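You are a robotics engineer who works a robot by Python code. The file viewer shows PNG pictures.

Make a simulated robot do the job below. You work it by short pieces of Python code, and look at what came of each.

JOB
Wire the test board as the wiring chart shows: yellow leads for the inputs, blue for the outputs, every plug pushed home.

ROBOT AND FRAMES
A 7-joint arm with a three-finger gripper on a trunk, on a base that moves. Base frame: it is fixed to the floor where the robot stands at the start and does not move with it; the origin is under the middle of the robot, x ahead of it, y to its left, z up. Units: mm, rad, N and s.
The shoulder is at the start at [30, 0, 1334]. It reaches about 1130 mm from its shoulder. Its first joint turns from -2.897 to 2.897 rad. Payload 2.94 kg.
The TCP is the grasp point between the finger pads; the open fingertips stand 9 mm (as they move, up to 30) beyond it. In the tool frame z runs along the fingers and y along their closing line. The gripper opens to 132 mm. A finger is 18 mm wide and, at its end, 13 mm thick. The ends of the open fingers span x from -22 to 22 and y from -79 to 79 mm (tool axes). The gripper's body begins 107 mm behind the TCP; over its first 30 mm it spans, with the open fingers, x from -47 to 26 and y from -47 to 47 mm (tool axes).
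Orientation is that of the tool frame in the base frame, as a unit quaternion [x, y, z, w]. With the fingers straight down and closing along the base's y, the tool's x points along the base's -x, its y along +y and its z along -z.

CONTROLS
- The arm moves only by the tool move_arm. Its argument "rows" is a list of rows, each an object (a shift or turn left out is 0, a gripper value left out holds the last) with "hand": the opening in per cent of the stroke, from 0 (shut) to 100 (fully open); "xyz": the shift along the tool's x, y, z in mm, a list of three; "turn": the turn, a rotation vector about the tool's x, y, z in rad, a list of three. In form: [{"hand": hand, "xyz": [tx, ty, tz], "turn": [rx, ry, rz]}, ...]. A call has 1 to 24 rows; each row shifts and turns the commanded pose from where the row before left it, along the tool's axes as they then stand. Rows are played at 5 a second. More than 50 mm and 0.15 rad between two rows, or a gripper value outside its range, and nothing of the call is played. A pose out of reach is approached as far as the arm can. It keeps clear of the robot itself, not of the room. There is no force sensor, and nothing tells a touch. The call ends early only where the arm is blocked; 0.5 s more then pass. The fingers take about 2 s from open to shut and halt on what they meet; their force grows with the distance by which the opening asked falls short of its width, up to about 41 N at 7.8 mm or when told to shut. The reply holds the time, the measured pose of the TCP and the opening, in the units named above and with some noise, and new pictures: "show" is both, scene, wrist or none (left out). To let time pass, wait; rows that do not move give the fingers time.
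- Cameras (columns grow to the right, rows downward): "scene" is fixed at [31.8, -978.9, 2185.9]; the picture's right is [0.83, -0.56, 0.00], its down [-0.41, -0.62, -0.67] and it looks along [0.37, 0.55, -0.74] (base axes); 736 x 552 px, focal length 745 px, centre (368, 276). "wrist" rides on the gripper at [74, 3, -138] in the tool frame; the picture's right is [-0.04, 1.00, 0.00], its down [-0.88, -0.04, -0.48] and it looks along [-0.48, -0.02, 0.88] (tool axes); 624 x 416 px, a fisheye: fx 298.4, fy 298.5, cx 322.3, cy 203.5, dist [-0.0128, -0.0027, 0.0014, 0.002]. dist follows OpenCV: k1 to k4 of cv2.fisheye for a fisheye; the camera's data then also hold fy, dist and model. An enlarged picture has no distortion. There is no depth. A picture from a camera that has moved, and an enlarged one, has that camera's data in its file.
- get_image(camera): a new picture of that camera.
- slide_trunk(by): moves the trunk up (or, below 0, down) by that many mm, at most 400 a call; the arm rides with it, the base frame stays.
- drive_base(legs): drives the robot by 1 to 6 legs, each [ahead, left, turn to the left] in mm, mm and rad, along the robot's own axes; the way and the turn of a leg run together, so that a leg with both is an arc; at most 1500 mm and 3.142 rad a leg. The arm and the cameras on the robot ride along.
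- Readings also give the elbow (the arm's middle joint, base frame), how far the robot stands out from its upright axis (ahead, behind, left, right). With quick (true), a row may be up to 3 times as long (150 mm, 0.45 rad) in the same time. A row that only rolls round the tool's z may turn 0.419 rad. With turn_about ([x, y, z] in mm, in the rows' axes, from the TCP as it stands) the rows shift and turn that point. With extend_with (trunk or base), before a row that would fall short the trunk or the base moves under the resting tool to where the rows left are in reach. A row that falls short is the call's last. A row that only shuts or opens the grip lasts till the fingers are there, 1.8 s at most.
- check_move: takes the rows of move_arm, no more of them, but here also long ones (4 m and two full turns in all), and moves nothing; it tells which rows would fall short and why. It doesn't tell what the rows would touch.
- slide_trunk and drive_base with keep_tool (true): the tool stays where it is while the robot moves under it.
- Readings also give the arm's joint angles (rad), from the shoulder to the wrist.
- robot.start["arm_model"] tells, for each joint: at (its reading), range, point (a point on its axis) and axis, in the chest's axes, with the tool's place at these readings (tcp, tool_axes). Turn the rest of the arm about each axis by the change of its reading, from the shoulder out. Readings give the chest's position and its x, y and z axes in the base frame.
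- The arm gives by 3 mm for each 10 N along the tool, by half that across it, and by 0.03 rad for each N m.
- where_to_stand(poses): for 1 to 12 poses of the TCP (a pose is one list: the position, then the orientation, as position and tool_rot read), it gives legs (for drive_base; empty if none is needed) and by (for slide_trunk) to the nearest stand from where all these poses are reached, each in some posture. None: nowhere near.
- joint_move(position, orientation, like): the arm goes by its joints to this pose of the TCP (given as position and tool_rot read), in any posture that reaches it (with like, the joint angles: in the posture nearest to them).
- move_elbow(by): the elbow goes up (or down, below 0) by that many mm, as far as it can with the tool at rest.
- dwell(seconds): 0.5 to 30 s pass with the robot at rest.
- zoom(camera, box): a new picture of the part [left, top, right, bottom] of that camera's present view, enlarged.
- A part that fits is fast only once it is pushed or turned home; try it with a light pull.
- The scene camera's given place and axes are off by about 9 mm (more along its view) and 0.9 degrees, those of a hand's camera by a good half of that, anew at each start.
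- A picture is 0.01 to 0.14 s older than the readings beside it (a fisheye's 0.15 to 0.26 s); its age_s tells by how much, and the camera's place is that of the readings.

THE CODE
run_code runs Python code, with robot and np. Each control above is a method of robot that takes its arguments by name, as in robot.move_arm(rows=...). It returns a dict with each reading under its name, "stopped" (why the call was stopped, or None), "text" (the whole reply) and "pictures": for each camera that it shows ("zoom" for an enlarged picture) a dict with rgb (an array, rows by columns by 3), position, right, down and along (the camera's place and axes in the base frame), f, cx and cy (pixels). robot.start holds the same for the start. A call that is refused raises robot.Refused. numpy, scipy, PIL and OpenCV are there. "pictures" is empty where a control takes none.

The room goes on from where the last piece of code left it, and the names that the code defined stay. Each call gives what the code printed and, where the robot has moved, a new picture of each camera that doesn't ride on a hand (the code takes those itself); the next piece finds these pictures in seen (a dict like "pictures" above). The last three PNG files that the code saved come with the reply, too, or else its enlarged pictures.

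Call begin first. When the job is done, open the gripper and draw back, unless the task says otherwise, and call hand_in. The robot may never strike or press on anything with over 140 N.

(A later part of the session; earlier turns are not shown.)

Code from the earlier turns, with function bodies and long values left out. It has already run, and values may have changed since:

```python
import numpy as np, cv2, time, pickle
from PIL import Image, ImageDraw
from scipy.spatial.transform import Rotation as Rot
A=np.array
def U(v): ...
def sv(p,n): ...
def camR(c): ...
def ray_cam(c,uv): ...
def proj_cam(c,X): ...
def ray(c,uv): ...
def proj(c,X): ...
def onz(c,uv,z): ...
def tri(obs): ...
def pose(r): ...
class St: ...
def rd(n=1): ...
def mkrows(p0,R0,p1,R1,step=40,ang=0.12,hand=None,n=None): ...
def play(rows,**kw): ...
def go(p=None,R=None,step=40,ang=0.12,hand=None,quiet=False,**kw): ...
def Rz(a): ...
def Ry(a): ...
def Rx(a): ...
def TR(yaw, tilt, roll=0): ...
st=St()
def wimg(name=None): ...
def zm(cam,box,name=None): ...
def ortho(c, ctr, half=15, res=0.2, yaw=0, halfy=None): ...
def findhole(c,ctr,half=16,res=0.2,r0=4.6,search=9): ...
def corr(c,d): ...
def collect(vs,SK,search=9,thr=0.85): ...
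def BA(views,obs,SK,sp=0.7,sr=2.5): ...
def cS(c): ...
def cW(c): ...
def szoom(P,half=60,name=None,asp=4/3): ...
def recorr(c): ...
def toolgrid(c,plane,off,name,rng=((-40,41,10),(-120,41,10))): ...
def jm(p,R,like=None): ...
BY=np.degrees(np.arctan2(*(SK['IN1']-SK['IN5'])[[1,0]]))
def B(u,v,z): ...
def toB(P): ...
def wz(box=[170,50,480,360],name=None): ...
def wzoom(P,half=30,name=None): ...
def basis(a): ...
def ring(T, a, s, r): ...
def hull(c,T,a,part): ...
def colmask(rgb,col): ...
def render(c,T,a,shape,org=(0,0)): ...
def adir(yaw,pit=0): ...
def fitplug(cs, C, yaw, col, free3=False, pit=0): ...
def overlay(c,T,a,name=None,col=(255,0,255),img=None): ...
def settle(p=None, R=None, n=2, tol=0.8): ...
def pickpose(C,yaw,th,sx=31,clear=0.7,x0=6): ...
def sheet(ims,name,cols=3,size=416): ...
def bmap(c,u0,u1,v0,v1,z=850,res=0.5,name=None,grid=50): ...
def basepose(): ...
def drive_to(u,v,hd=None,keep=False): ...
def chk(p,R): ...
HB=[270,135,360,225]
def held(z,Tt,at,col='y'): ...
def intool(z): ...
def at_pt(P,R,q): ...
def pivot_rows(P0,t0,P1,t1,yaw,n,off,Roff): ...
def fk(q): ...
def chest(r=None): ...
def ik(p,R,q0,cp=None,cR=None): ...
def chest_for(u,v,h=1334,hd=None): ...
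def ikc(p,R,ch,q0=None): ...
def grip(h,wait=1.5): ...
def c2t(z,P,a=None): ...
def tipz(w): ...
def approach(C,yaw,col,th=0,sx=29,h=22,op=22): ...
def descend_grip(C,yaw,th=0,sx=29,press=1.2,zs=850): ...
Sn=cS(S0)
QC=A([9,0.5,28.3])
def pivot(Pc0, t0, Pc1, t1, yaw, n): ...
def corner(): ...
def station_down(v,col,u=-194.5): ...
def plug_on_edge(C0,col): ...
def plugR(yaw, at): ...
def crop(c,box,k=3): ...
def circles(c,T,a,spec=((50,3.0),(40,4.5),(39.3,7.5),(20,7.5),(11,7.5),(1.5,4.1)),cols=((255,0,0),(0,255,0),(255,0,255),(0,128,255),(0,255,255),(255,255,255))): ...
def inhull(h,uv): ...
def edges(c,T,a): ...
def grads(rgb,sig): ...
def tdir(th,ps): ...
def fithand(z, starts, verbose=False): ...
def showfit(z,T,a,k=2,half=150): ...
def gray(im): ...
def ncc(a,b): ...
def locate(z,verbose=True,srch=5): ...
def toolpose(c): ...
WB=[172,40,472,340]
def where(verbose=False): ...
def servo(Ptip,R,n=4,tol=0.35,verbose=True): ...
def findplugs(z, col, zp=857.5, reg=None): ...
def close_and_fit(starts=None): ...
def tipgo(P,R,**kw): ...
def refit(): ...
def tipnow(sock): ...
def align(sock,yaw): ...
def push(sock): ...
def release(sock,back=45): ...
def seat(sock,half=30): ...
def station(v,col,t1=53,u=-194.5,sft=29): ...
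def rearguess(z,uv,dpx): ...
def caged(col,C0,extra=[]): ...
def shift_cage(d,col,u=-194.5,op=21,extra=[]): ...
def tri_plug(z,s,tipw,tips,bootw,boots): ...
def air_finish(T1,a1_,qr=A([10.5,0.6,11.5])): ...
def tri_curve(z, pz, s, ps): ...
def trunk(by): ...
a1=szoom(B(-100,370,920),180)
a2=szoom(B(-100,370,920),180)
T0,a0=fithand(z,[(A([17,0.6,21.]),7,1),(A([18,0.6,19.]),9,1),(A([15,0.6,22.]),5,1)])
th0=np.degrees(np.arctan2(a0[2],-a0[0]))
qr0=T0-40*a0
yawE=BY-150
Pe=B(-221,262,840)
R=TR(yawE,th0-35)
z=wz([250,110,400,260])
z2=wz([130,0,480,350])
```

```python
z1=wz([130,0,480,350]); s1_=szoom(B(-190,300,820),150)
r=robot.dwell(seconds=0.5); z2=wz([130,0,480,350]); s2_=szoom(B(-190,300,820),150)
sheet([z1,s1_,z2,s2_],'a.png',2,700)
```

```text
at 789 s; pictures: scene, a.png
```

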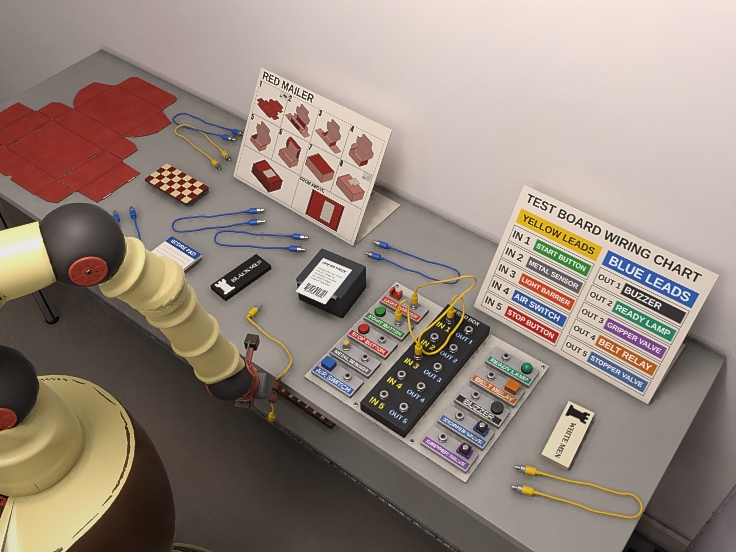

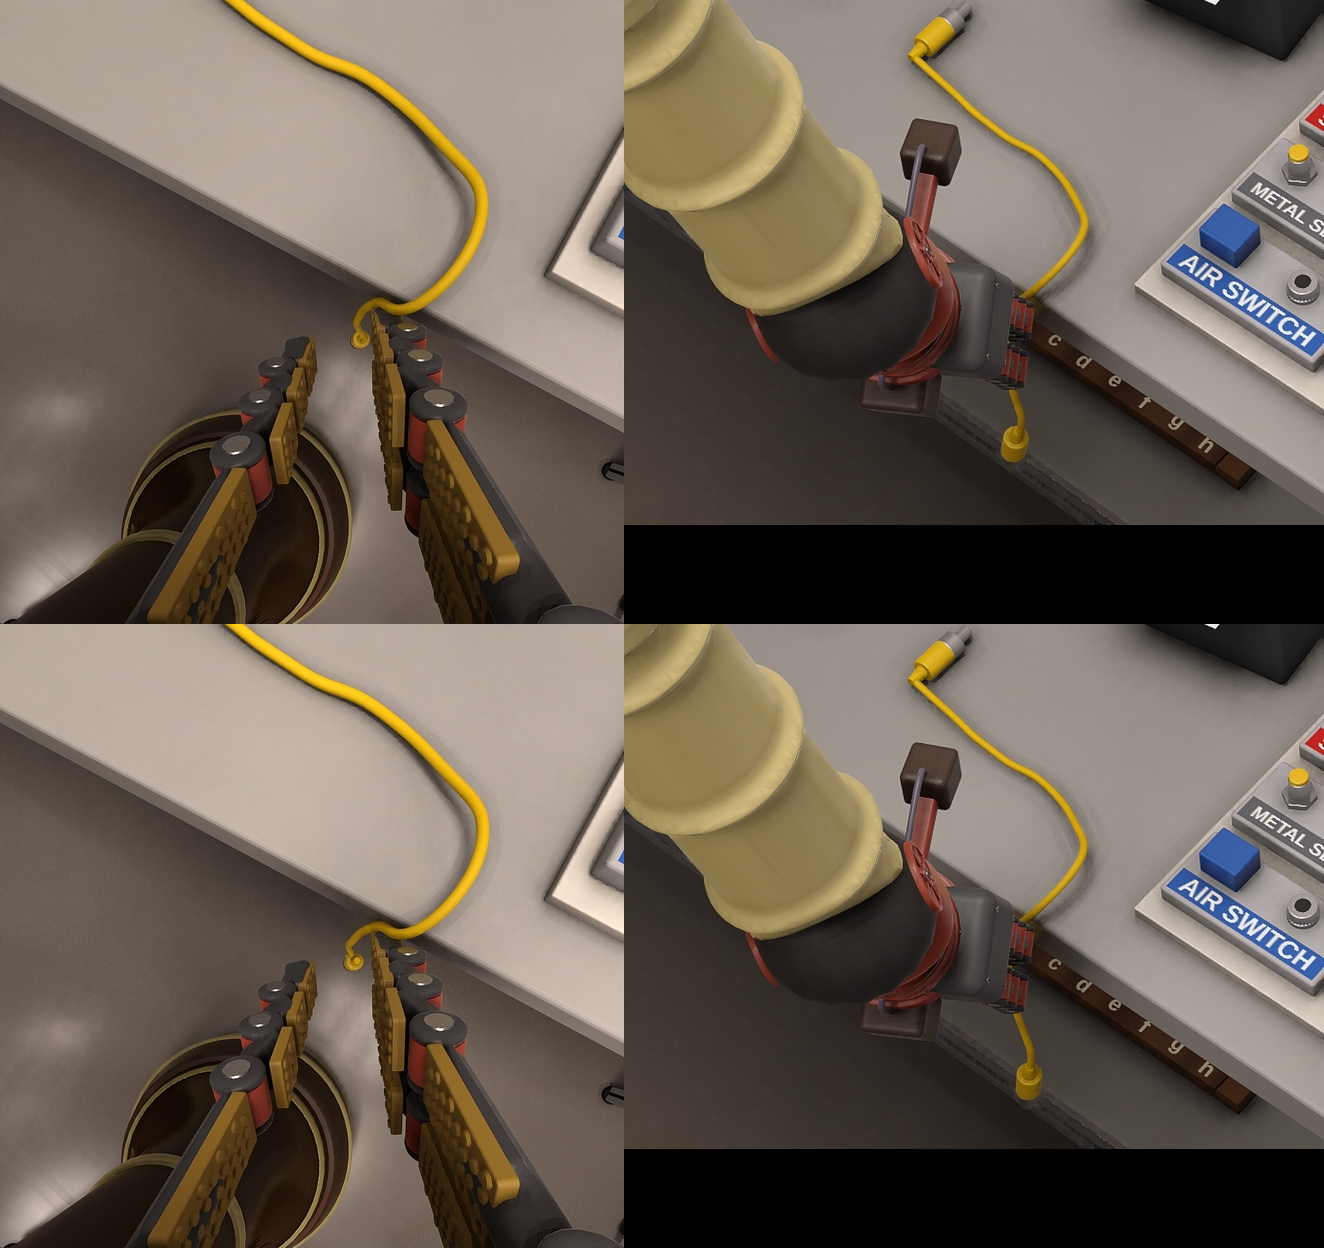

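```python
z=wz([270,110,380,220]); pm,Rm=pose(st.last)
QF=A([22,13.15+3,29.3]); print('finger corner',toB(pm+Rm@QF),'outer',toB(pm+Rm@A([22,24,26])))
X,res=tri([(z2,(352,338)),(s2_,(1029-624,(1083-624)))]) if 0 else tri([(z2,(352,338)),(s2_,((1029-624)*736/700,(1083-624)*736/700))]); print('plug',toB(X),res)
# slab's lower edge, from the scene picture
s3=szoom(B(-199,180,830),70)
for t in (-40,-50,-60):
    R=TR(yawE,t); print(t,robot.check_move(rows=mkrows(st.p,st.R,at_pt(pm+Rm@QF,R,QF),R,n=6))['text'])
I=Image.fromarray(s3['rgb']); D=ImageDraw.Draw(I)
for zz in (850,840,830,820,810):
    uv=proj(s3,B(-199,150,zz))[0]; D.ellipse([uv[0]-2,uv[1]-2,uv[0]+2,uv[1]+2],fill=(255,0,0)); D.text((uv[0]+5,uv[1]-5),str(zz),fill=(255,0,0))
sheet([z,np.asarray(I)],'a.png',2,736)
```

```text
finger corner [-204.99  252.74  835.2 ] outer [-202.4   245.16  838.09]
plug [-206.24  267.38  664.91] [1.47 1.47]
-40 every row is in reach
-50 every row is in reach
-60 every row is in reach
at 796 s; pictures: scene, a.png
```

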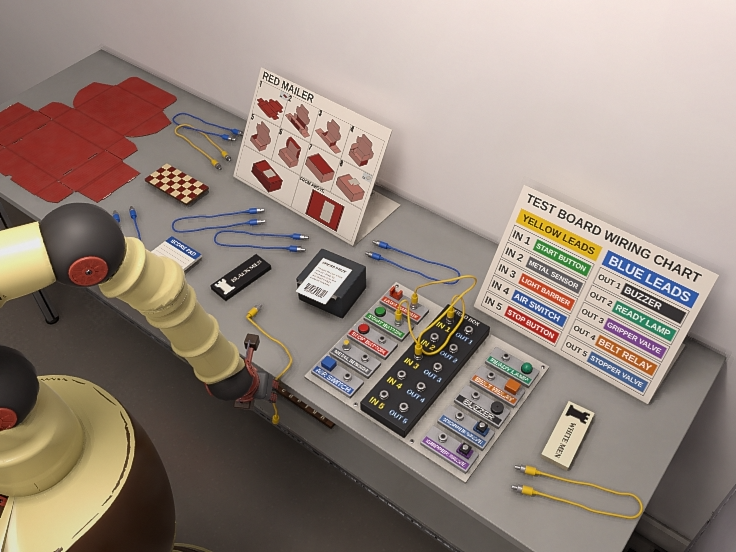

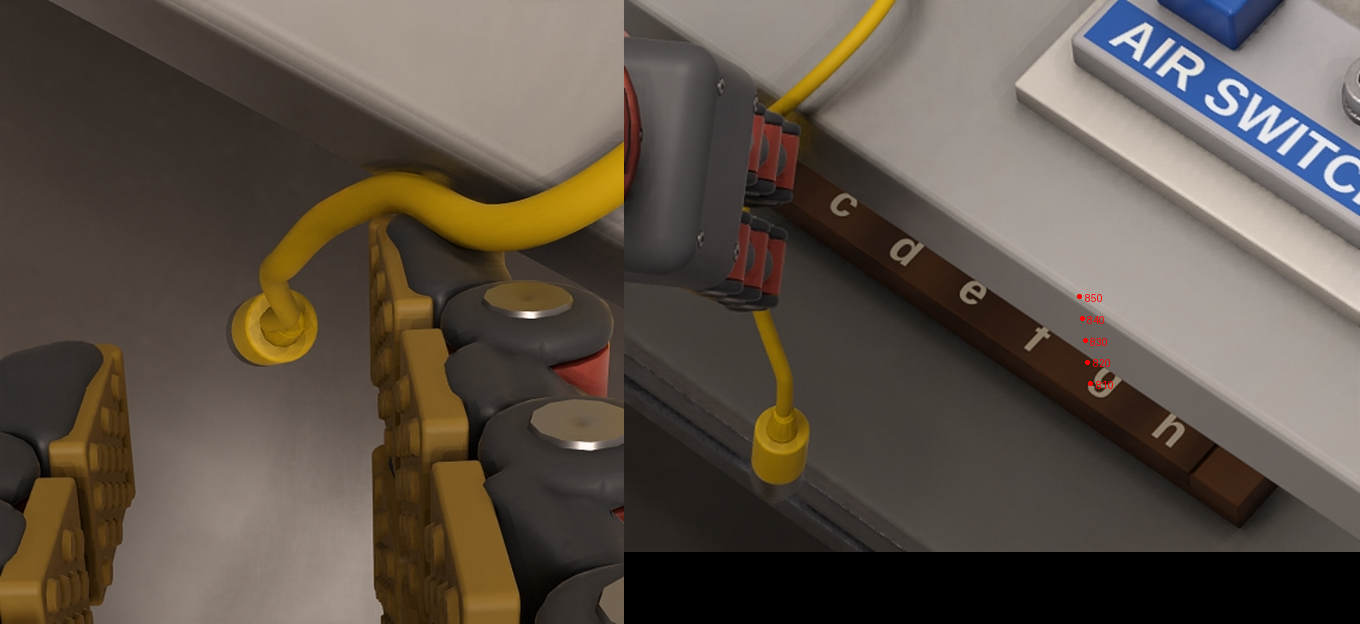

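```python
Pf=pm+Rm@A([22,13.15,29.3]); print(toB(Pf))
for base in [(-680,337),(-800,480),(-850,560)]:
    ch=chest_for(*base,1270); q=A(st.last['joint angles']); print(base)
    for yaw,t in [(-150,-29),(-165,-32),(-180,-35),(-180,-55),(-180,-75),(-180,-100)]:
        R=TR(BY+yaw,t); p=at_pt(Pf,R,A([22,7,28.3])); q,e=ik(p,R,q,*ch); w=toB(p-268*R[:,2])
        print('  ',yaw,t,q,round(e,1),'wrist',w,round(np.hypot(w[0]-base[0],w[1]-base[1])))
```

```text
[-206.5   255.33  835.2 ]
(-680, 337)
   -150 -29 [ 0.48 -0.14  1.61  1.42  1.66  0.42  0.53] 0.0 wrist [-351.07  179.95 1083.69] 365
   -165 -32 [ 0.42 -0.18  1.64  1.52  2.25  0.44  0.25] 0.0 wrist [-378.    216.62 1074.82] 325
   -180 -35 [ 0.28 -0.19  1.66  1.58  2.81  0.52  0.05] 0.0 wrist [-394.47  262.33 1065.3 ] 295
   -180 -55 [ 0.38  0.15  1.66  1.53  2.8   1.14 -0.08] 0.0 wrist [-461.83  262.33  987.13] 231
   -180 -75 [ 0.46  0.57  1.66  1.28  2.7   1.63 -0.16] 0.0 wrist [-498.4   262.33  890.64] 196
   -180 -100 [ 0.45  1.02  1.66  0.76  2.64  2.01 -0.14] 1.2 wrist [-494.48  262.33  762.08] 200
(-800, 480)
   -150 -29 [0.62 0.28 1.38 0.99 1.06 0.53 1.05] 0.0 wrist [-351.07  179.95 1083.69] 540
   -165 -32 [0.59 0.2  1.43 1.09 1.5  0.41 0.87] 0.0 wrist [-378.    216.62 1074.82] 497
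   -180 -35 [0.53 0.15 1.47 1.18 2.15 0.35 0.51] 0.0 wrist [-394.47  262.33 1065.3 ] 460
   -180 -55 [0.62 0.29 1.54 1.15 2.45 0.83 0.12] 0.0 wrist [-461.83  262.33  987.13] 402
   -180 -75 [0.68 0.6  1.53 0.98 2.46 1.29 0.02] 0.0 wrist [-498.4   262.33  890.64] 372
   -180 -100 [ 0.67  1.1   1.36  0.69  2.47  1.74 -0.  ] 0.0 wrist [-494.48  262.33  762.08] 375
(-850, 560)
   -150 -29 [0.68 0.52 1.19 0.81 0.88 0.63 1.21] 0.0 wrist [-351.07  179.95 1083.69] 627
   -165 -32 [0.66 0.43 1.26 0.91 1.2  0.47 1.14] 0.0 wrist [-378.    216.62 1074.82] 584
   -180 -35 [0.61 0.36 1.31 1.01 1.74 0.34 0.87] 0.0 wrist [-394.47  262.33 1065.3 ] 544
   -180 -55 [0.7  0.48 1.37 1.01 2.27 0.75 0.27] 0.0 wrist [-461.83  262.33  987.13] 489
   -180 -75 [0.75 0.74 1.35 0.88 2.35 1.18 0.13] 0.0 wrist [-498.4   262.33  890.64] 461
   -180 -100 [0.74 1.2  1.17 0.62 2.41 1.63 0.1 ] 0.0 wrist [-494.48  262.33  762.08] 464
at 796 s; pictures: none, as the robot has not moved
```

```python
go(st.p+Rz(BY)@A([2.5,0,0]),quiet=True); rd(1); z0_=wz([270,110,380,220])
drive_to(-760,440,BY,keep=True); z1=wz([270,110,380,220]); pm,Rm=pose(st.last); print(toB(pm+Rm@A([22,13.15,29.3])))
sheet([z0_,z1,szoom(B(-190,300,820),150)],'a.png',3,560)
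```

```text
base [-763.39  440.91    0.  ] 0.314 tool [-239.66  247.67  850.5 ] moved [ 1.62 -1.84 -0.48] [0.588, 0.236, 1.262, 1.311, 1.372, 0.457, 0.724]
[-204.25  253.06  835.37]
at 808 s; pictures: scene, a.png
```

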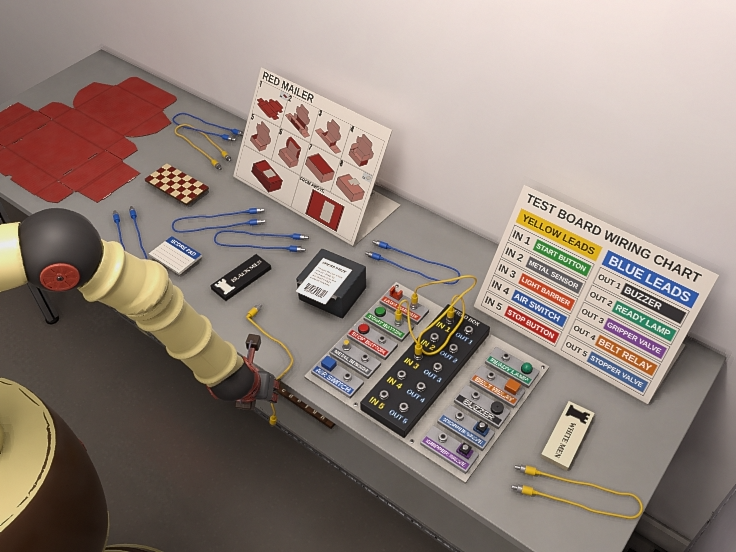

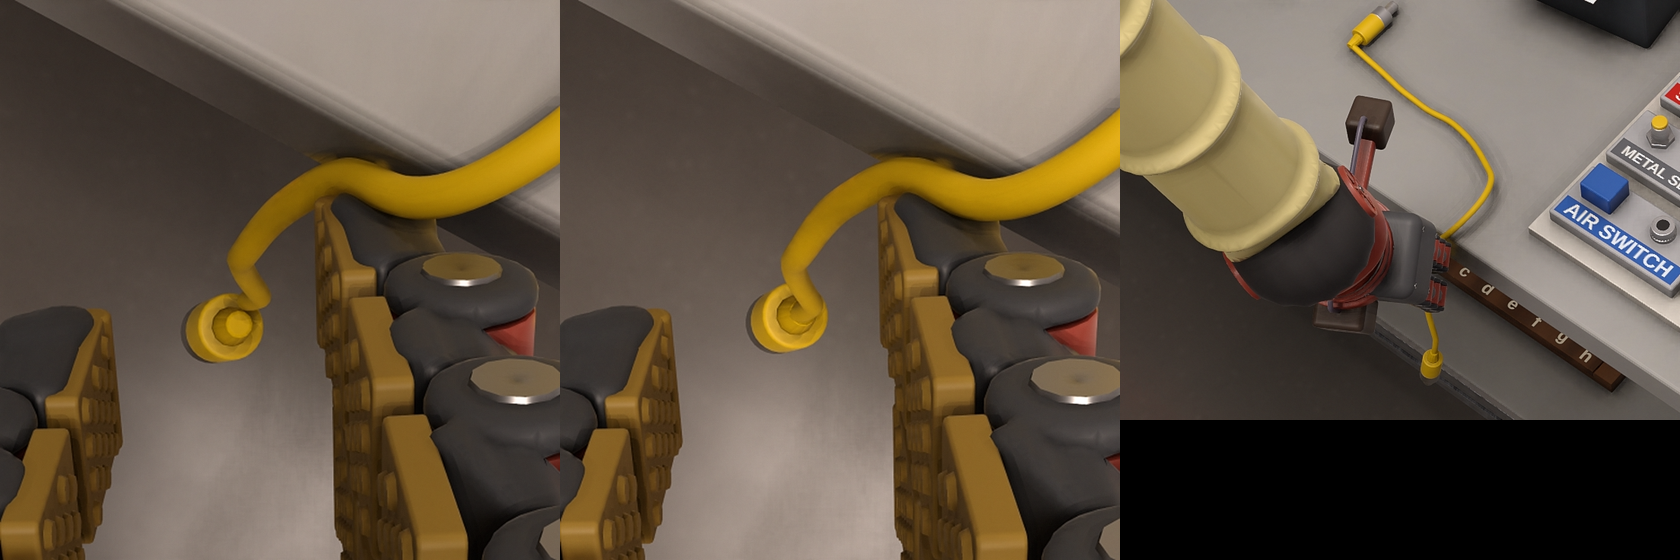

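```python
drive_to(-850,560,BY,keep=True)
QF=A([21,14.5,28.3])
def turn_about_pt(q,R1,n,dP=np.zeros(3)):
    P=st.p+st.R@q; R0=st.R.copy(); Rm=pose(st.last)[1]; rv=Rot.from_matrix(R1@Rm.T).as_rotvec(); rows=[]; p,R=st.p.copy(),R0
    for i in range(1,n+1):
        Rn=Rot.from_rotvec(rv*i/n).as_matrix()@R0; pn=P+dP*i/n-Rn@q; rows+=mkrows(p,R,pn,Rn,n=1); p,R=pn,Rn
    play(rows); pm,Rm,o=rd(1); print('point',toB(pm+Rm@q),st.last['joint angles'])
pm,Rm=pose(st.last); b0=toB(pm+Rm@QF); print(b0)
turn_about_pt(QF,TR(BY-165,-48),10,Rz(BY)@A([-204-b0[0],0,0])); z0_=wz([270,110,380,220])
pm,Rm=pose(st.last); b=toB(pm+Rm@QF)
turn_about_pt(QF,TR(BY-172,-70),10,Rz(BY)@A([-204-b[0],b0[1]-b[1],b0[2]-b[2]])); z1=wz([250,90,400,240])
sheet([z0_,z1,szoom(B(-190,300,820),150)],'a.png',3,560)
```

```text
base [-846.18  558.17    0.  ] 0.311 tool [-240.77  244.98  850.3 ] moved [-0.2 -2.9 -0.2] [0.672, 0.611, 0.89, 1.133, 1.023, 0.553, 1.033]
[-205.85  248.52  835.57]
point [-203.83  247.49  834.81] [0.738, 0.485, 1.281, 0.974, 1.744, 0.688, 0.539]
point [-204.66  249.38  837.81] [0.789, 0.641, 1.445, 0.775, 2.098, 1.075, 0.251]
at 819 s; pictures: scene, a.png
```

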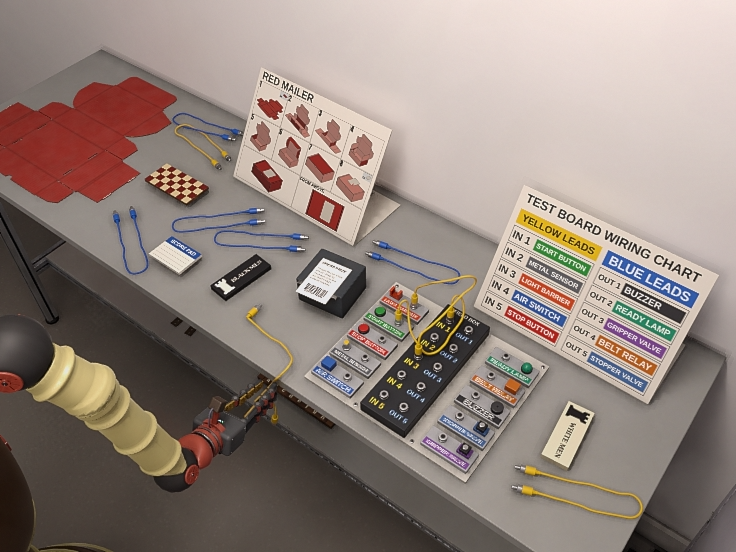

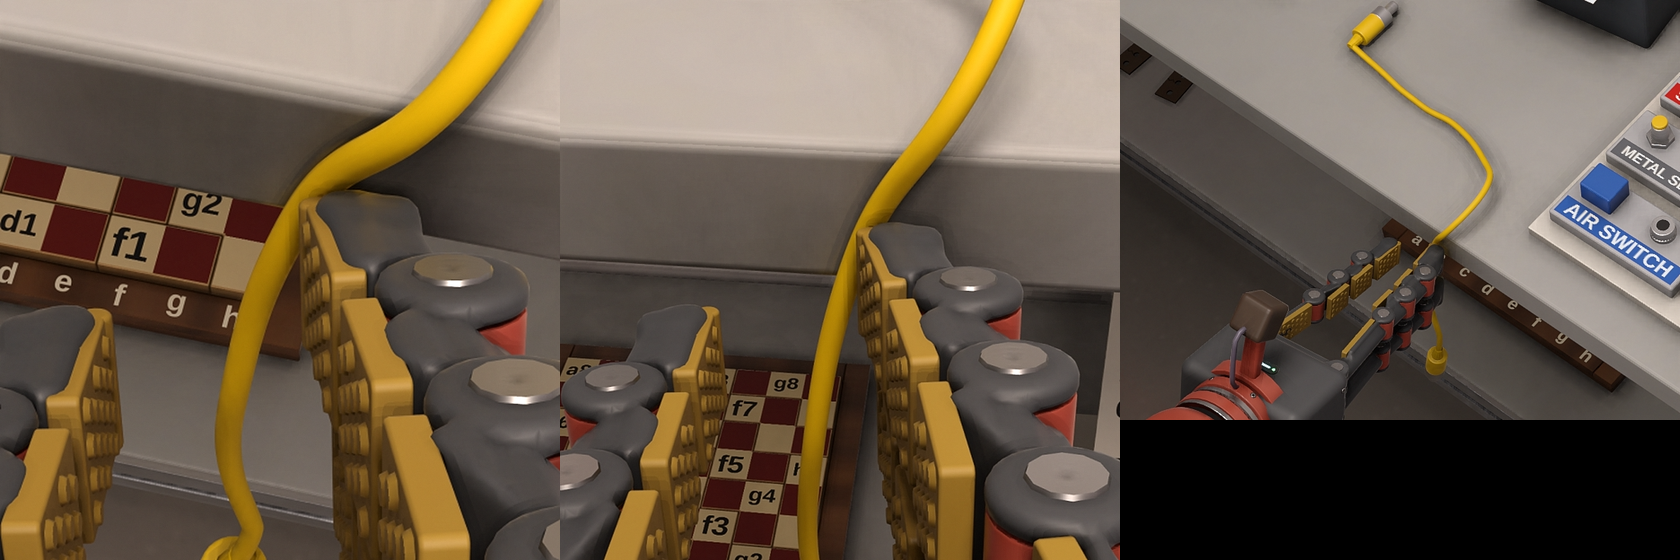

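```python
pm,Rm=pose(st.last); b=toB(pm+Rm@QF)
turn_about_pt(QF,TR(BY-175,-90),9,Rz(BY)@A([-204-b[0],b0[1]-b[1],834.5-b[2]])); z0_=wz([250,90,400,240])
pm,Rm=pose(st.last); b=toB(pm+Rm@QF)
turn_about_pt(QF,TR(BY-175,-108),9,Rz(BY)@A([-204-b[0],b0[1]-b[1],833.5-b[2]])); z1=wz([250,90,400,240])
sheet([z0_,z1,szoom(B(-200,260,815),60)],'a.png',3,560)
```

```text
point [-203.99  249.42  833.19] [0.784, 0.977, 1.395, 0.541, 2.25, 1.429, 0.169]
point [-204.    248.25  832.8 ] [0.749, 1.354, 1.197, 0.319, 2.342, 1.705, 0.202]
at 825 s; pictures: scene, a.png
```

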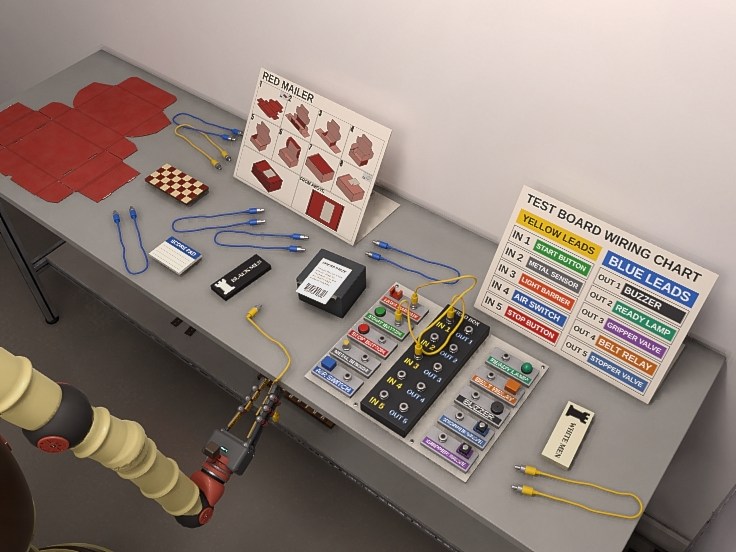

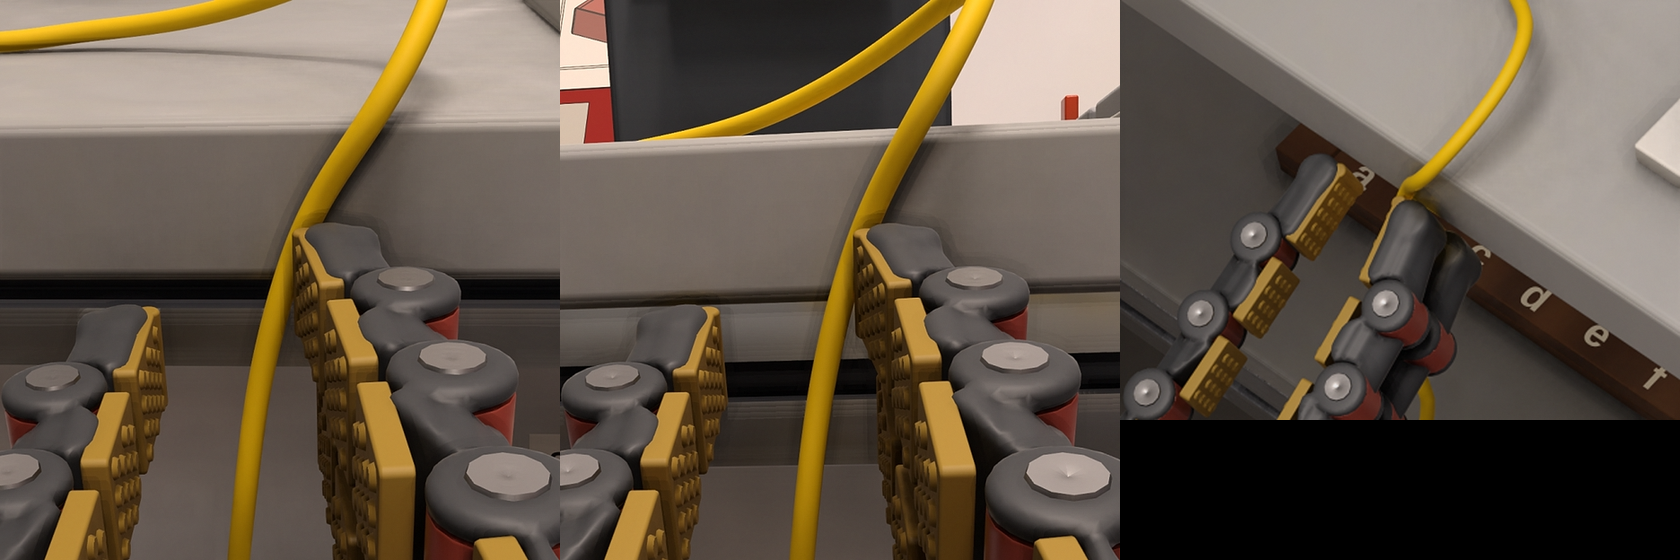

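```python
for h,dy in ((16,2.6),(12,2.6),(8,2.6)):
    play([{'hand':h,'xyz':[0,0,0]},{'xyz':[0,dy,0]}]); rd(1)
z0_=wz([250,90,400,240]); print(st.last['opening'])
print(grip(0,2.0)); z1=wz([250,90,400,240])
sheet([z0_,z1,szoom(B(-190,300,820),150)],'a.png',3,560)
```

```text
10.6
3.9
at 847 s; pictures: scene, a.png
```

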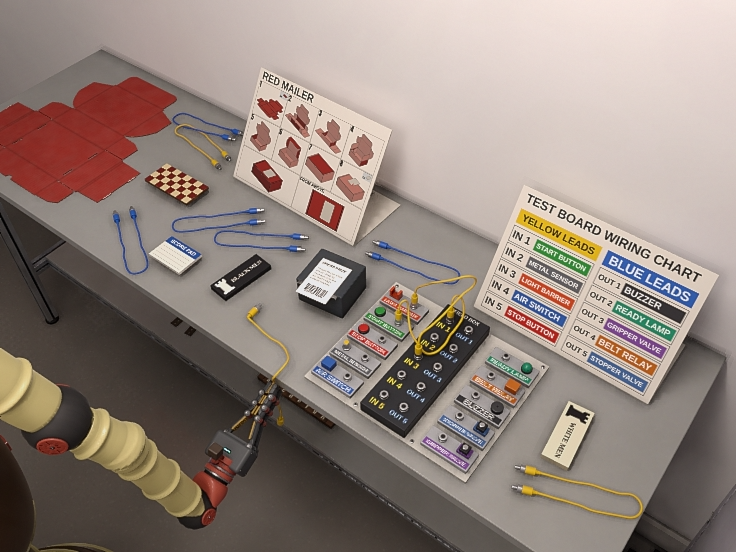

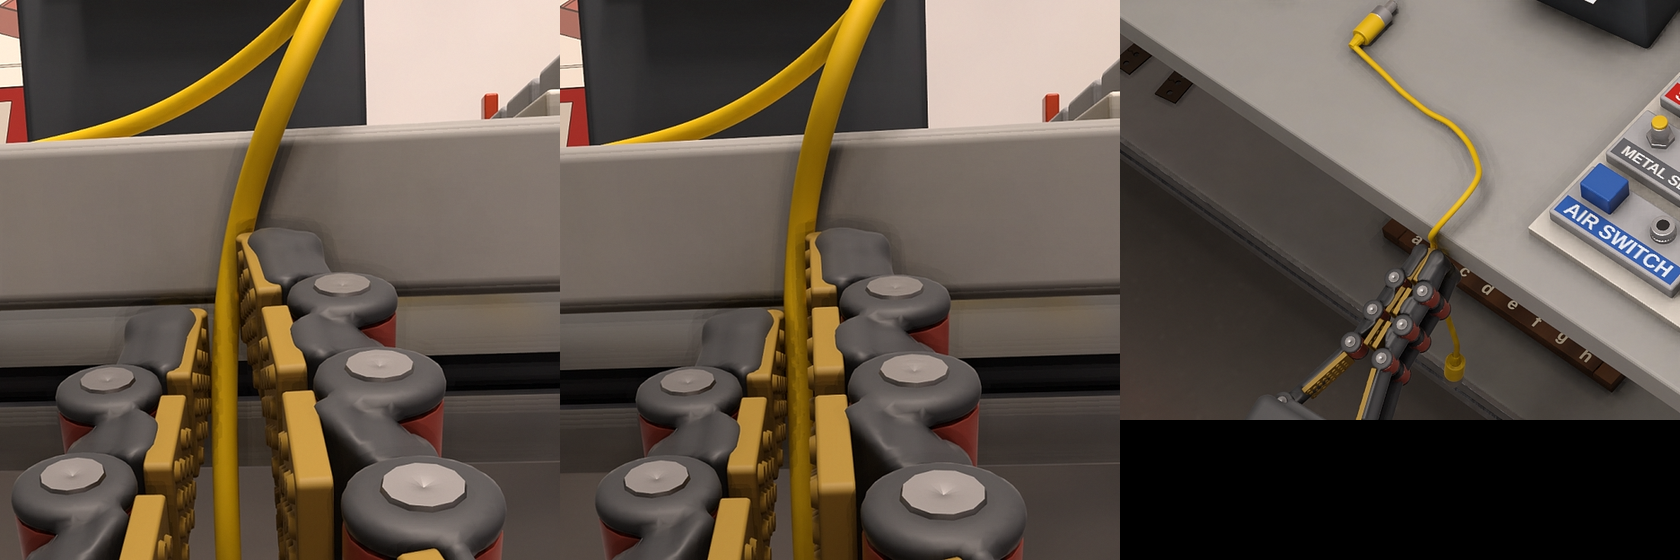

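```python
go(st.p+Rz(BY)@A([-30,0,0]),step=8,quiet=True); print(st.last['opening'])
go(B(-265,265,900),TR(BY-175,-70),step=12,ang=0.08); go(B(-260,300,1080),TR(BY-175,-35),step=12,ang=0.08); rd(2); a1=szoom(B(-160,330,920),200)
go(B(-130,400,1130),TR(BY-175,-25),step=12,ang=0.08); rd(3); a2=szoom(B(-130,380,950),200); c=wimg()
sheet([a1,a2,c],'a.png',3,600)
```

```text
3.9
go [ 299.53 -108.56  900.  ] err [-0.73  1.36  0.  ] rot err mrad [-3.  9. -4.] open 3.9 q [0.798, 0.412, 1.484, 1.0, 2.159, 1.07, 0.216]
go [ 293.22  -73.77 1080.  ] err [-0.72  1.87  1.2 ] rot err mrad [-0. -1. -5.] open 3.9 q [0.579, 0.099, 0.77, 1.703, 1.407, 0.372, 1.173]
go [ 384.98   62.17 1130.  ] err [-0.08  4.43  0.2 ] rot err mrad [-0. -2. -5.] open 3.9 q [0.267, 0.489, 0.147, 1.735, 0.405, 0.384, 2.435]
at 867 s; pictures: scene, a.png
```

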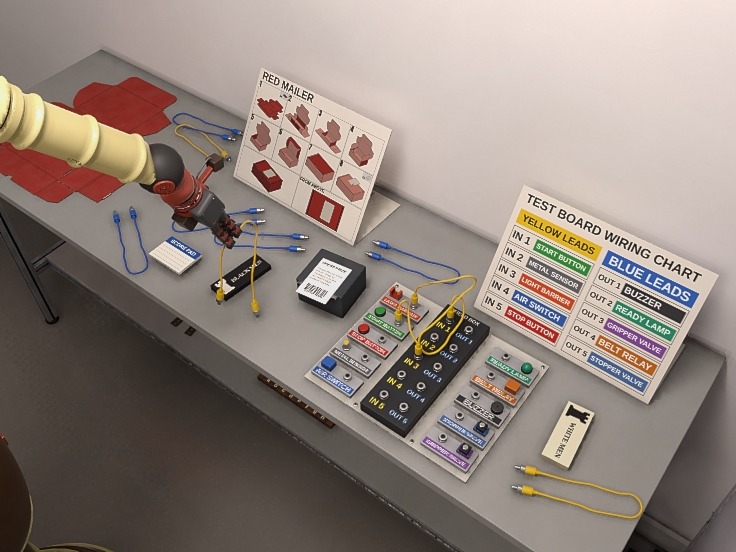

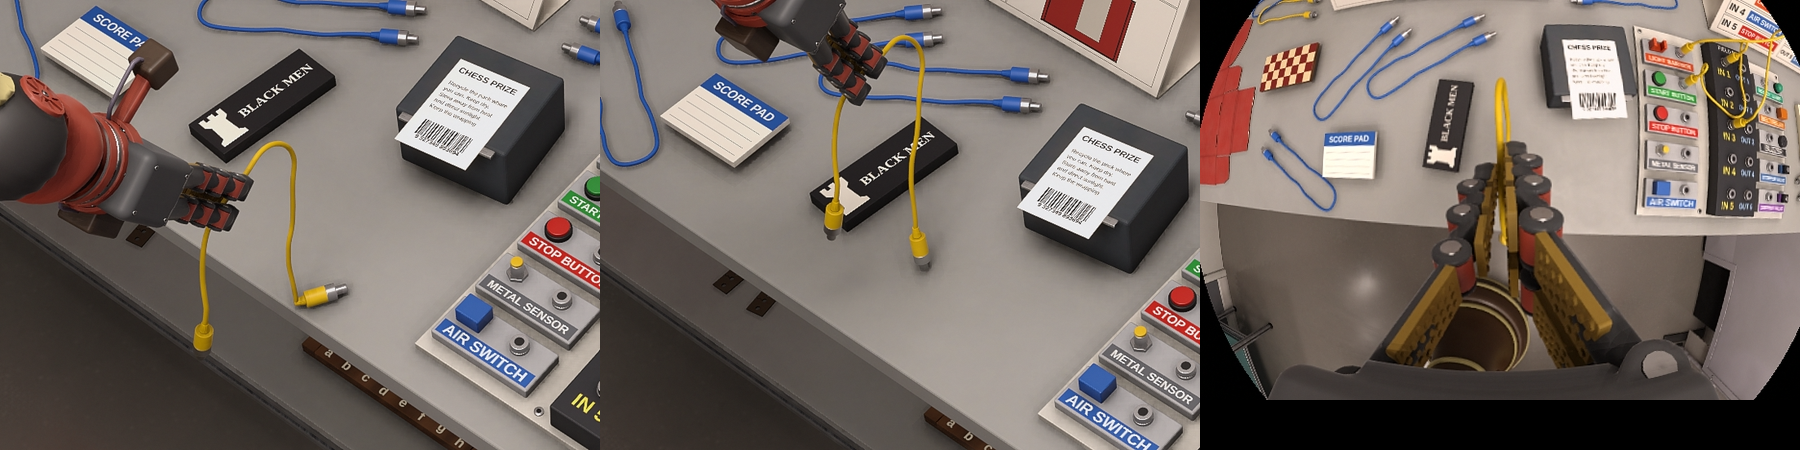

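```python
def onv(c,uv,v):
    d=ray(c,uv)[0]@Rz(BY); p=toB(c['position']); return p+d*(v-p[1])/d[1]
print(onv(Sn,(220,297),402),onv(Sn,(255,307),402))
go(B(-105,420,1135),TR(BY-175,-10),step=10,quiet=True); rd(3); a0=szoom(B(-110,350,900),150)
go(B(-105,400,1085),step=8,quiet=True); go(B(-105,350,1010),step=10,quiet=True); rd(1); a1=szoom(B(-110,350,900),150)
go(B(-110,280,940),TR(BY-175,0),step=10,quiet=True); rd(1); a2=szoom(B(-110,350,900),150); print(st.last['joint angles'])
sheet([a0,a1,a2],'a.png',3,600)
```

```text
[-181.35  402.    987.97] [-96.65 402.   873.49]
[0.361, 1.035, 0.072, 1.18, -0.002, 0.853, 2.688]
at 883 s; pictures: scene, a.png
```

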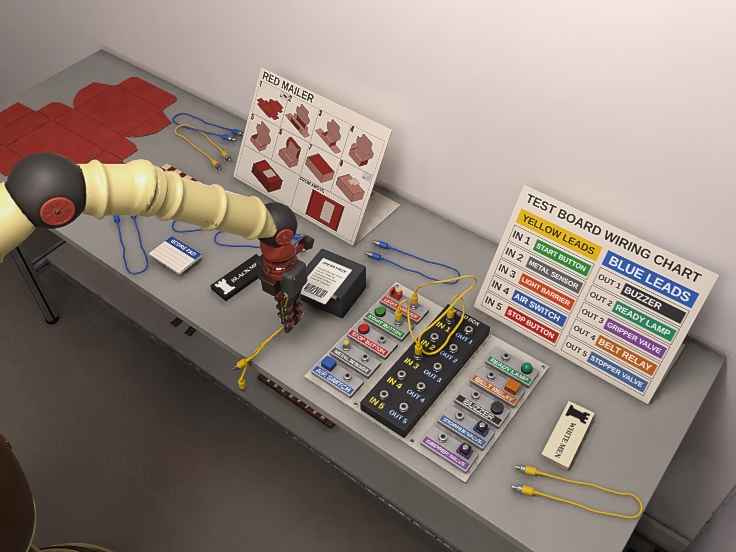

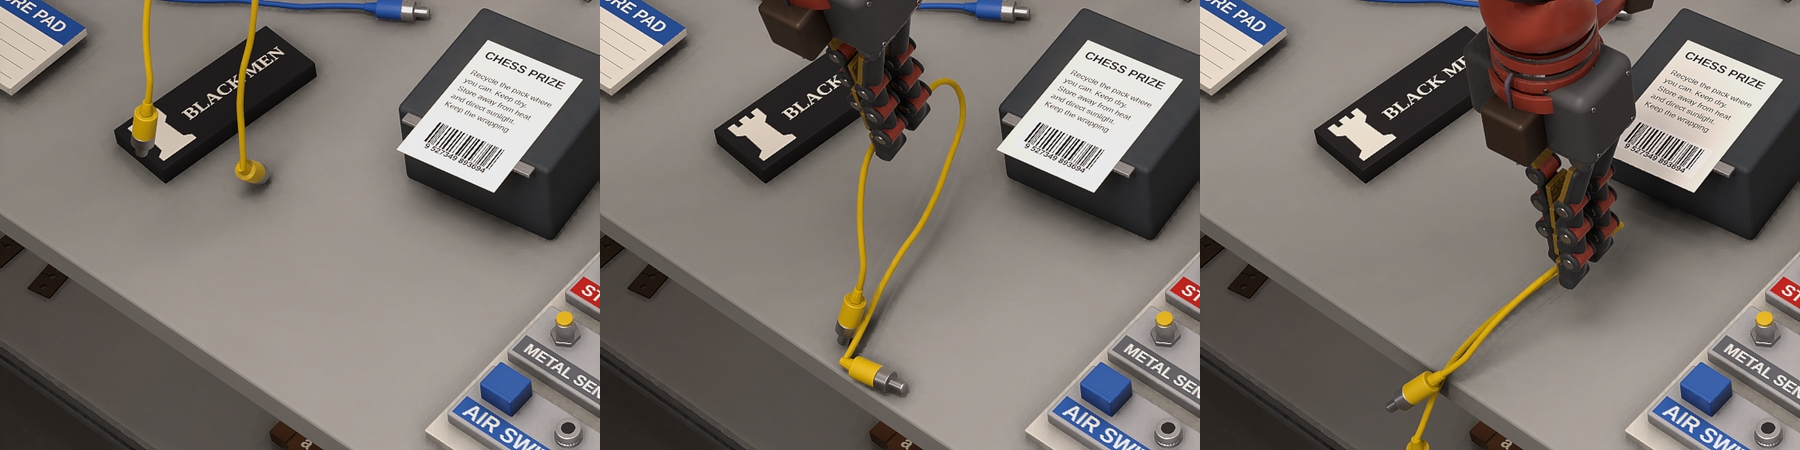

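```python
go(B(-130,330,1150),step=12,quiet=True)
drive_to(-660,130,BY,keep=True) if False else None
for y in (-110,-45,20,90): go(B(-120,330,1160),TR(BY+y,0),ang=0.1,quiet=True)
print(st.last['joint angles'])
drive_to(-670,130,BY,keep=True); rd(4)
a0=szoom(B(-110,350,980),190); sheet([a0,wimg()],'a.png',2,624)
```

```text
[0.304, 0.705, 0.08, 1.23, -0.002, 1.122, -1.883]
base [-671.51  134.39    0.  ] 0.311 tool [-121.69  338.13 1161.6 ] moved [-4.18  7.18  1.6 ] [-0.382, 0.278, 0.257, 1.737, 0.005, 0.871, -1.199]
at 916 s; pictures: scene, a.png
```

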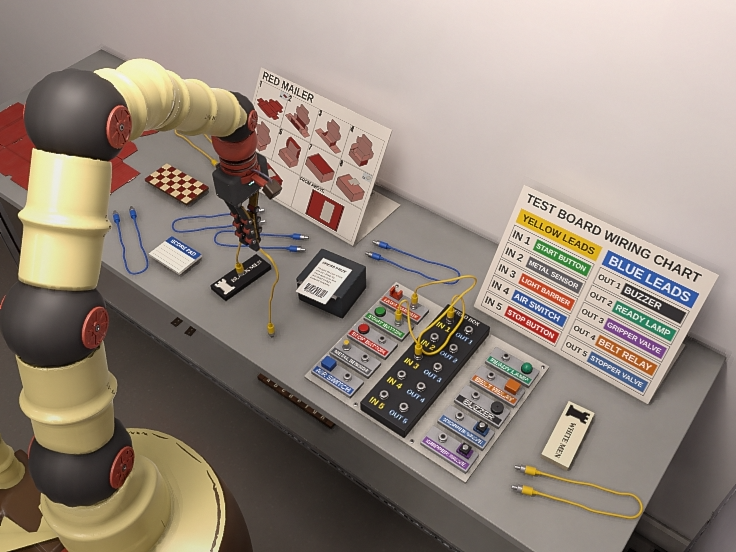

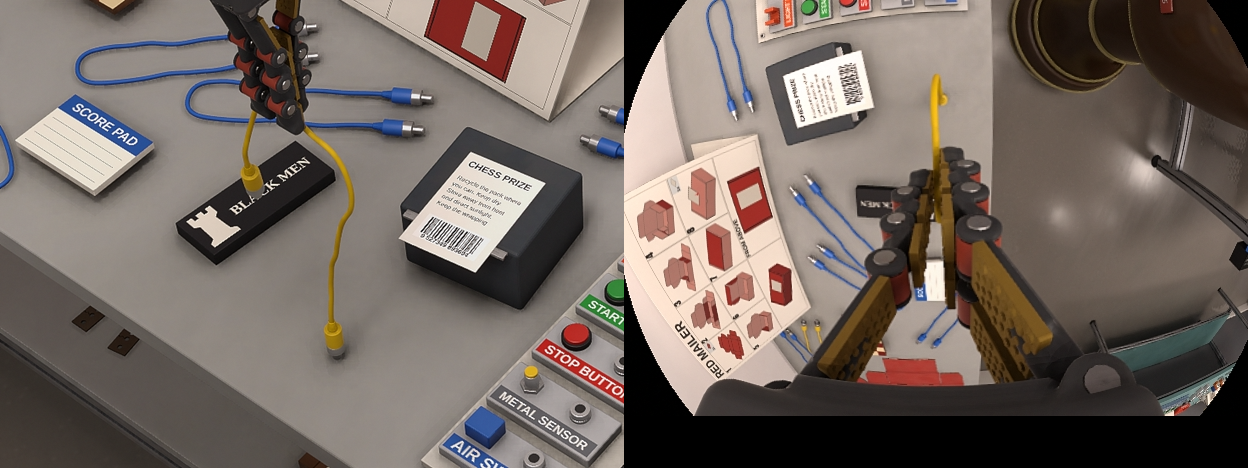

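```python
go(B(-60,400,1175),TR(BY+90,0),step=12,quiet=True); rd(2)
go(B(-65,350,1080),step=10,quiet=True); rd(1); a0=szoom(B(-90,350,900),160)
go(B(-95,310,980),step=10,quiet=True); rd(1); a1=szoom(B(-90,350,900),160)
go(B(-120,295,905),step=10,quiet=True); rd(1); a2=szoom(B(-90,350,900),160)
sheet([a0,a1,a2],'a.png',3,600)
```

```text
at 932 s; pictures: scene, a.png
```

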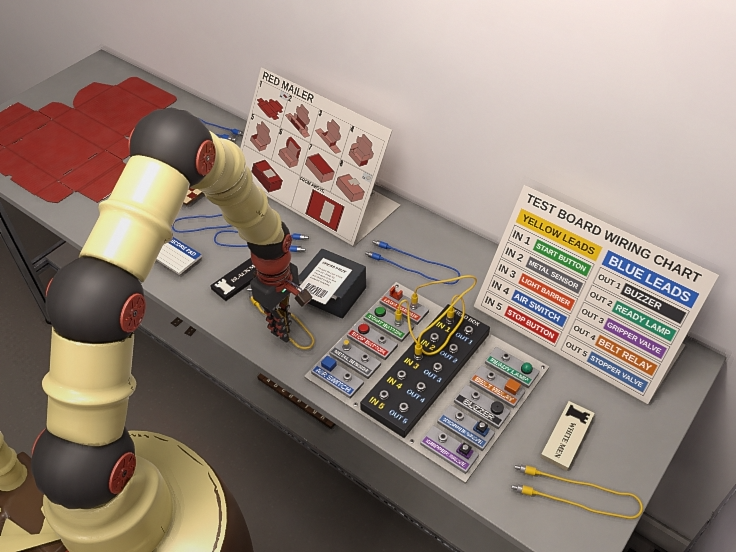

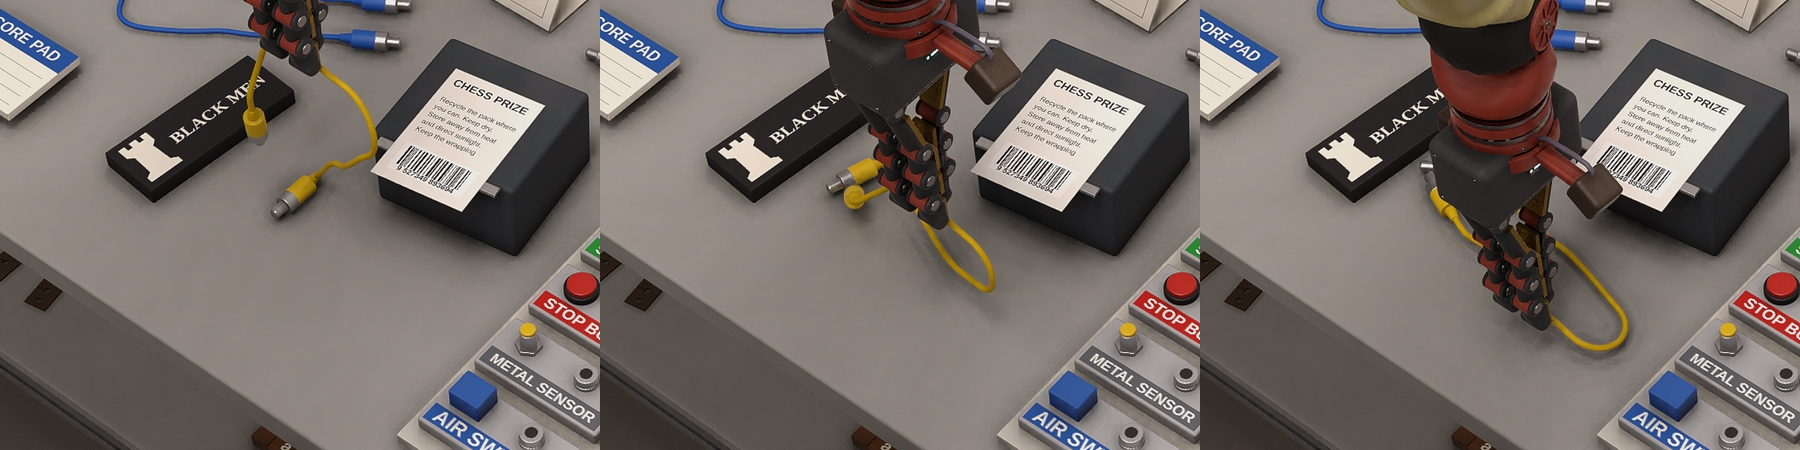

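```python
go(B(-142,300,881),TR(BY+100,0),step=8,quiet=True); grip(22,1.0); go(st.p+A([0,0,60]),step=15,quiet=True); grip(70,0.5)
go(B(-110,360,1000),TR(BY+90,-20),step=20,quiet=True); rd(2); z=wz(WB)
def goodplugs(z,col,reg): return [f for f in findplugs(z,col,reg=reg) if f[3]<-340]
fs=goodplugs(z,'y',(-190,10,330,470)); sv(z,'a.png')
```

```text
plug [-43.2  438.15 857.5 ] yaw(B) 120.2 -440
plug [-76.06 423.51 857.5 ] yaw(B) 64.1 -407
at 941 s; pictures: scene, a.png
```

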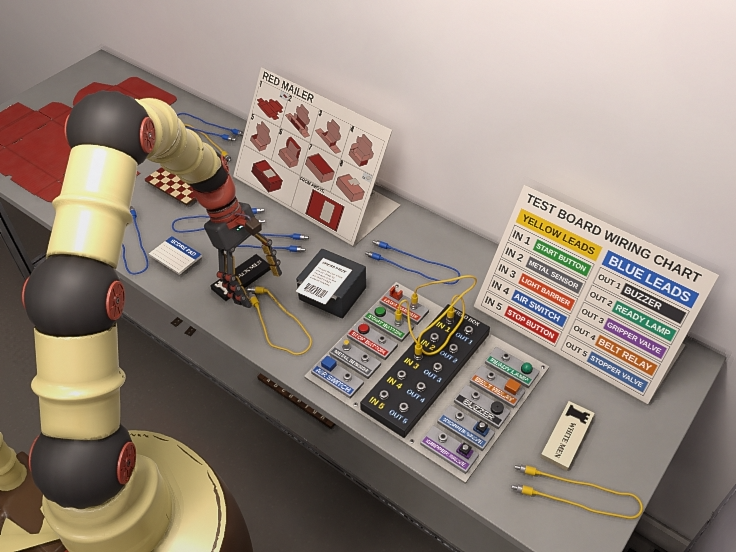

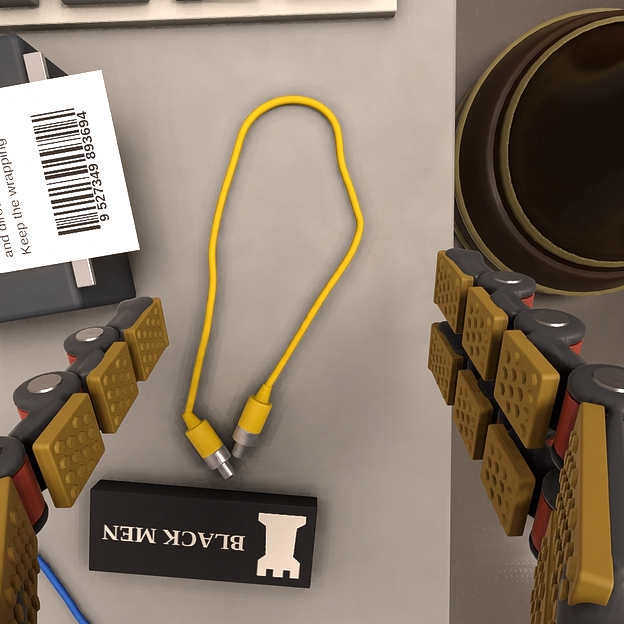

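```python
f=fs[1]
C,yw,z,im=approach(f[0],f[1],'y',sx=33,op=18)
def descend_grip(C,yaw,th=0,sx=29,press=1.2):
    p,R,Tt,at=pickpose(C,yaw,th,sx,0)
    p=p-R@A([0,0.5,0])
    settle(p+A([0,0,12]),R,n=1)
    go(st.p-A([0,0,9]),step=5,quiet=True)
    if st.last['opening']>23: grip(15,0.5)
    e=rd(1)[0]-p; z0=st.p[2]-e[2]
    go([st.p[0],st.p[1],z0-press],quiet=True); e=rd(1)[0]-p
    o=grip(0,2.0); e2=A(st.last['position'])-p
    go(st.p+A([0,0,10]),step=5,quiet=True); o2=rd(2)[2]
    print('grip err',e,e2,'opening',o,'lifted',o2)
    st.Tt,st.at=Tt+A([0,0.5,0]),at
    return 13<o2<16
def station_down(v,col,u=-194.5,wig=(14,-4)):
    yaw=BY+90; R=TR(yaw,0)
    go(at_pt(B(u,v+wig[0],872),R,QC),R,step=15,quiet=True); go(at_pt(B(u,v+wig[1],862),R,QC),R,step=10,quiet=True)
    settle(at_pt(B(u,v,858),R,QC),R,n=2)
    go(st.p-A([0,0,7.5]),step=4,quiet=True); print('corner',toB(corner()))
    print('open',grip(13.8,1.0))
    return plug_on_edge(B(u,v,857.5),col)
def station(v,col,t1=53,u=-194.5,sft=29,wig=(14,-4)):
    sf,Ct,im0=station_down(v,col,u,wig)
    Pc=corner(); b=toB(Pc); Pc0=B(b[0],b[1],850.6); Pc1=B(u-0.3,b[1]+np.clip(sf-sft,-12,12),850.6)
    pivot(Pc0,0,Pc1,t1,BY+90,16); b=toB(corner()); print('corner',b,st.last['joint angles'])
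    d,T,a,im=caged(col,B(u+2,b[1]-3,857.5))
    return d,im0,im
ims=[im]
if np.linalg.norm(C-f[0])<4 and descend_grip(C,yw,0,33):
    go(st.p+A([0,0,20]),quiet=True); go(B(-190,420,900),TR(BY+90,0),step=12,quiet=True); rd(1)
    ims+=[wz([130,0,480,350]),szoom(B(-110,350,880),150)]
sheet(ims,'a.png',3,600)
```

```text
refit [-76.94 423.77 857.5 ] 64.3 shift [-0.92 -0.03  0.  ] -388 q [-0.485, 0.721, 0.424, 1.412, -0.002, 0.578, -0.641]
grip err [ 0.52 -0.5   1.  ] [ 0.12 -0.7  -0.1 ] opening 14.4 lifted 14.4
at 963 s; pictures: scene, a.png
```

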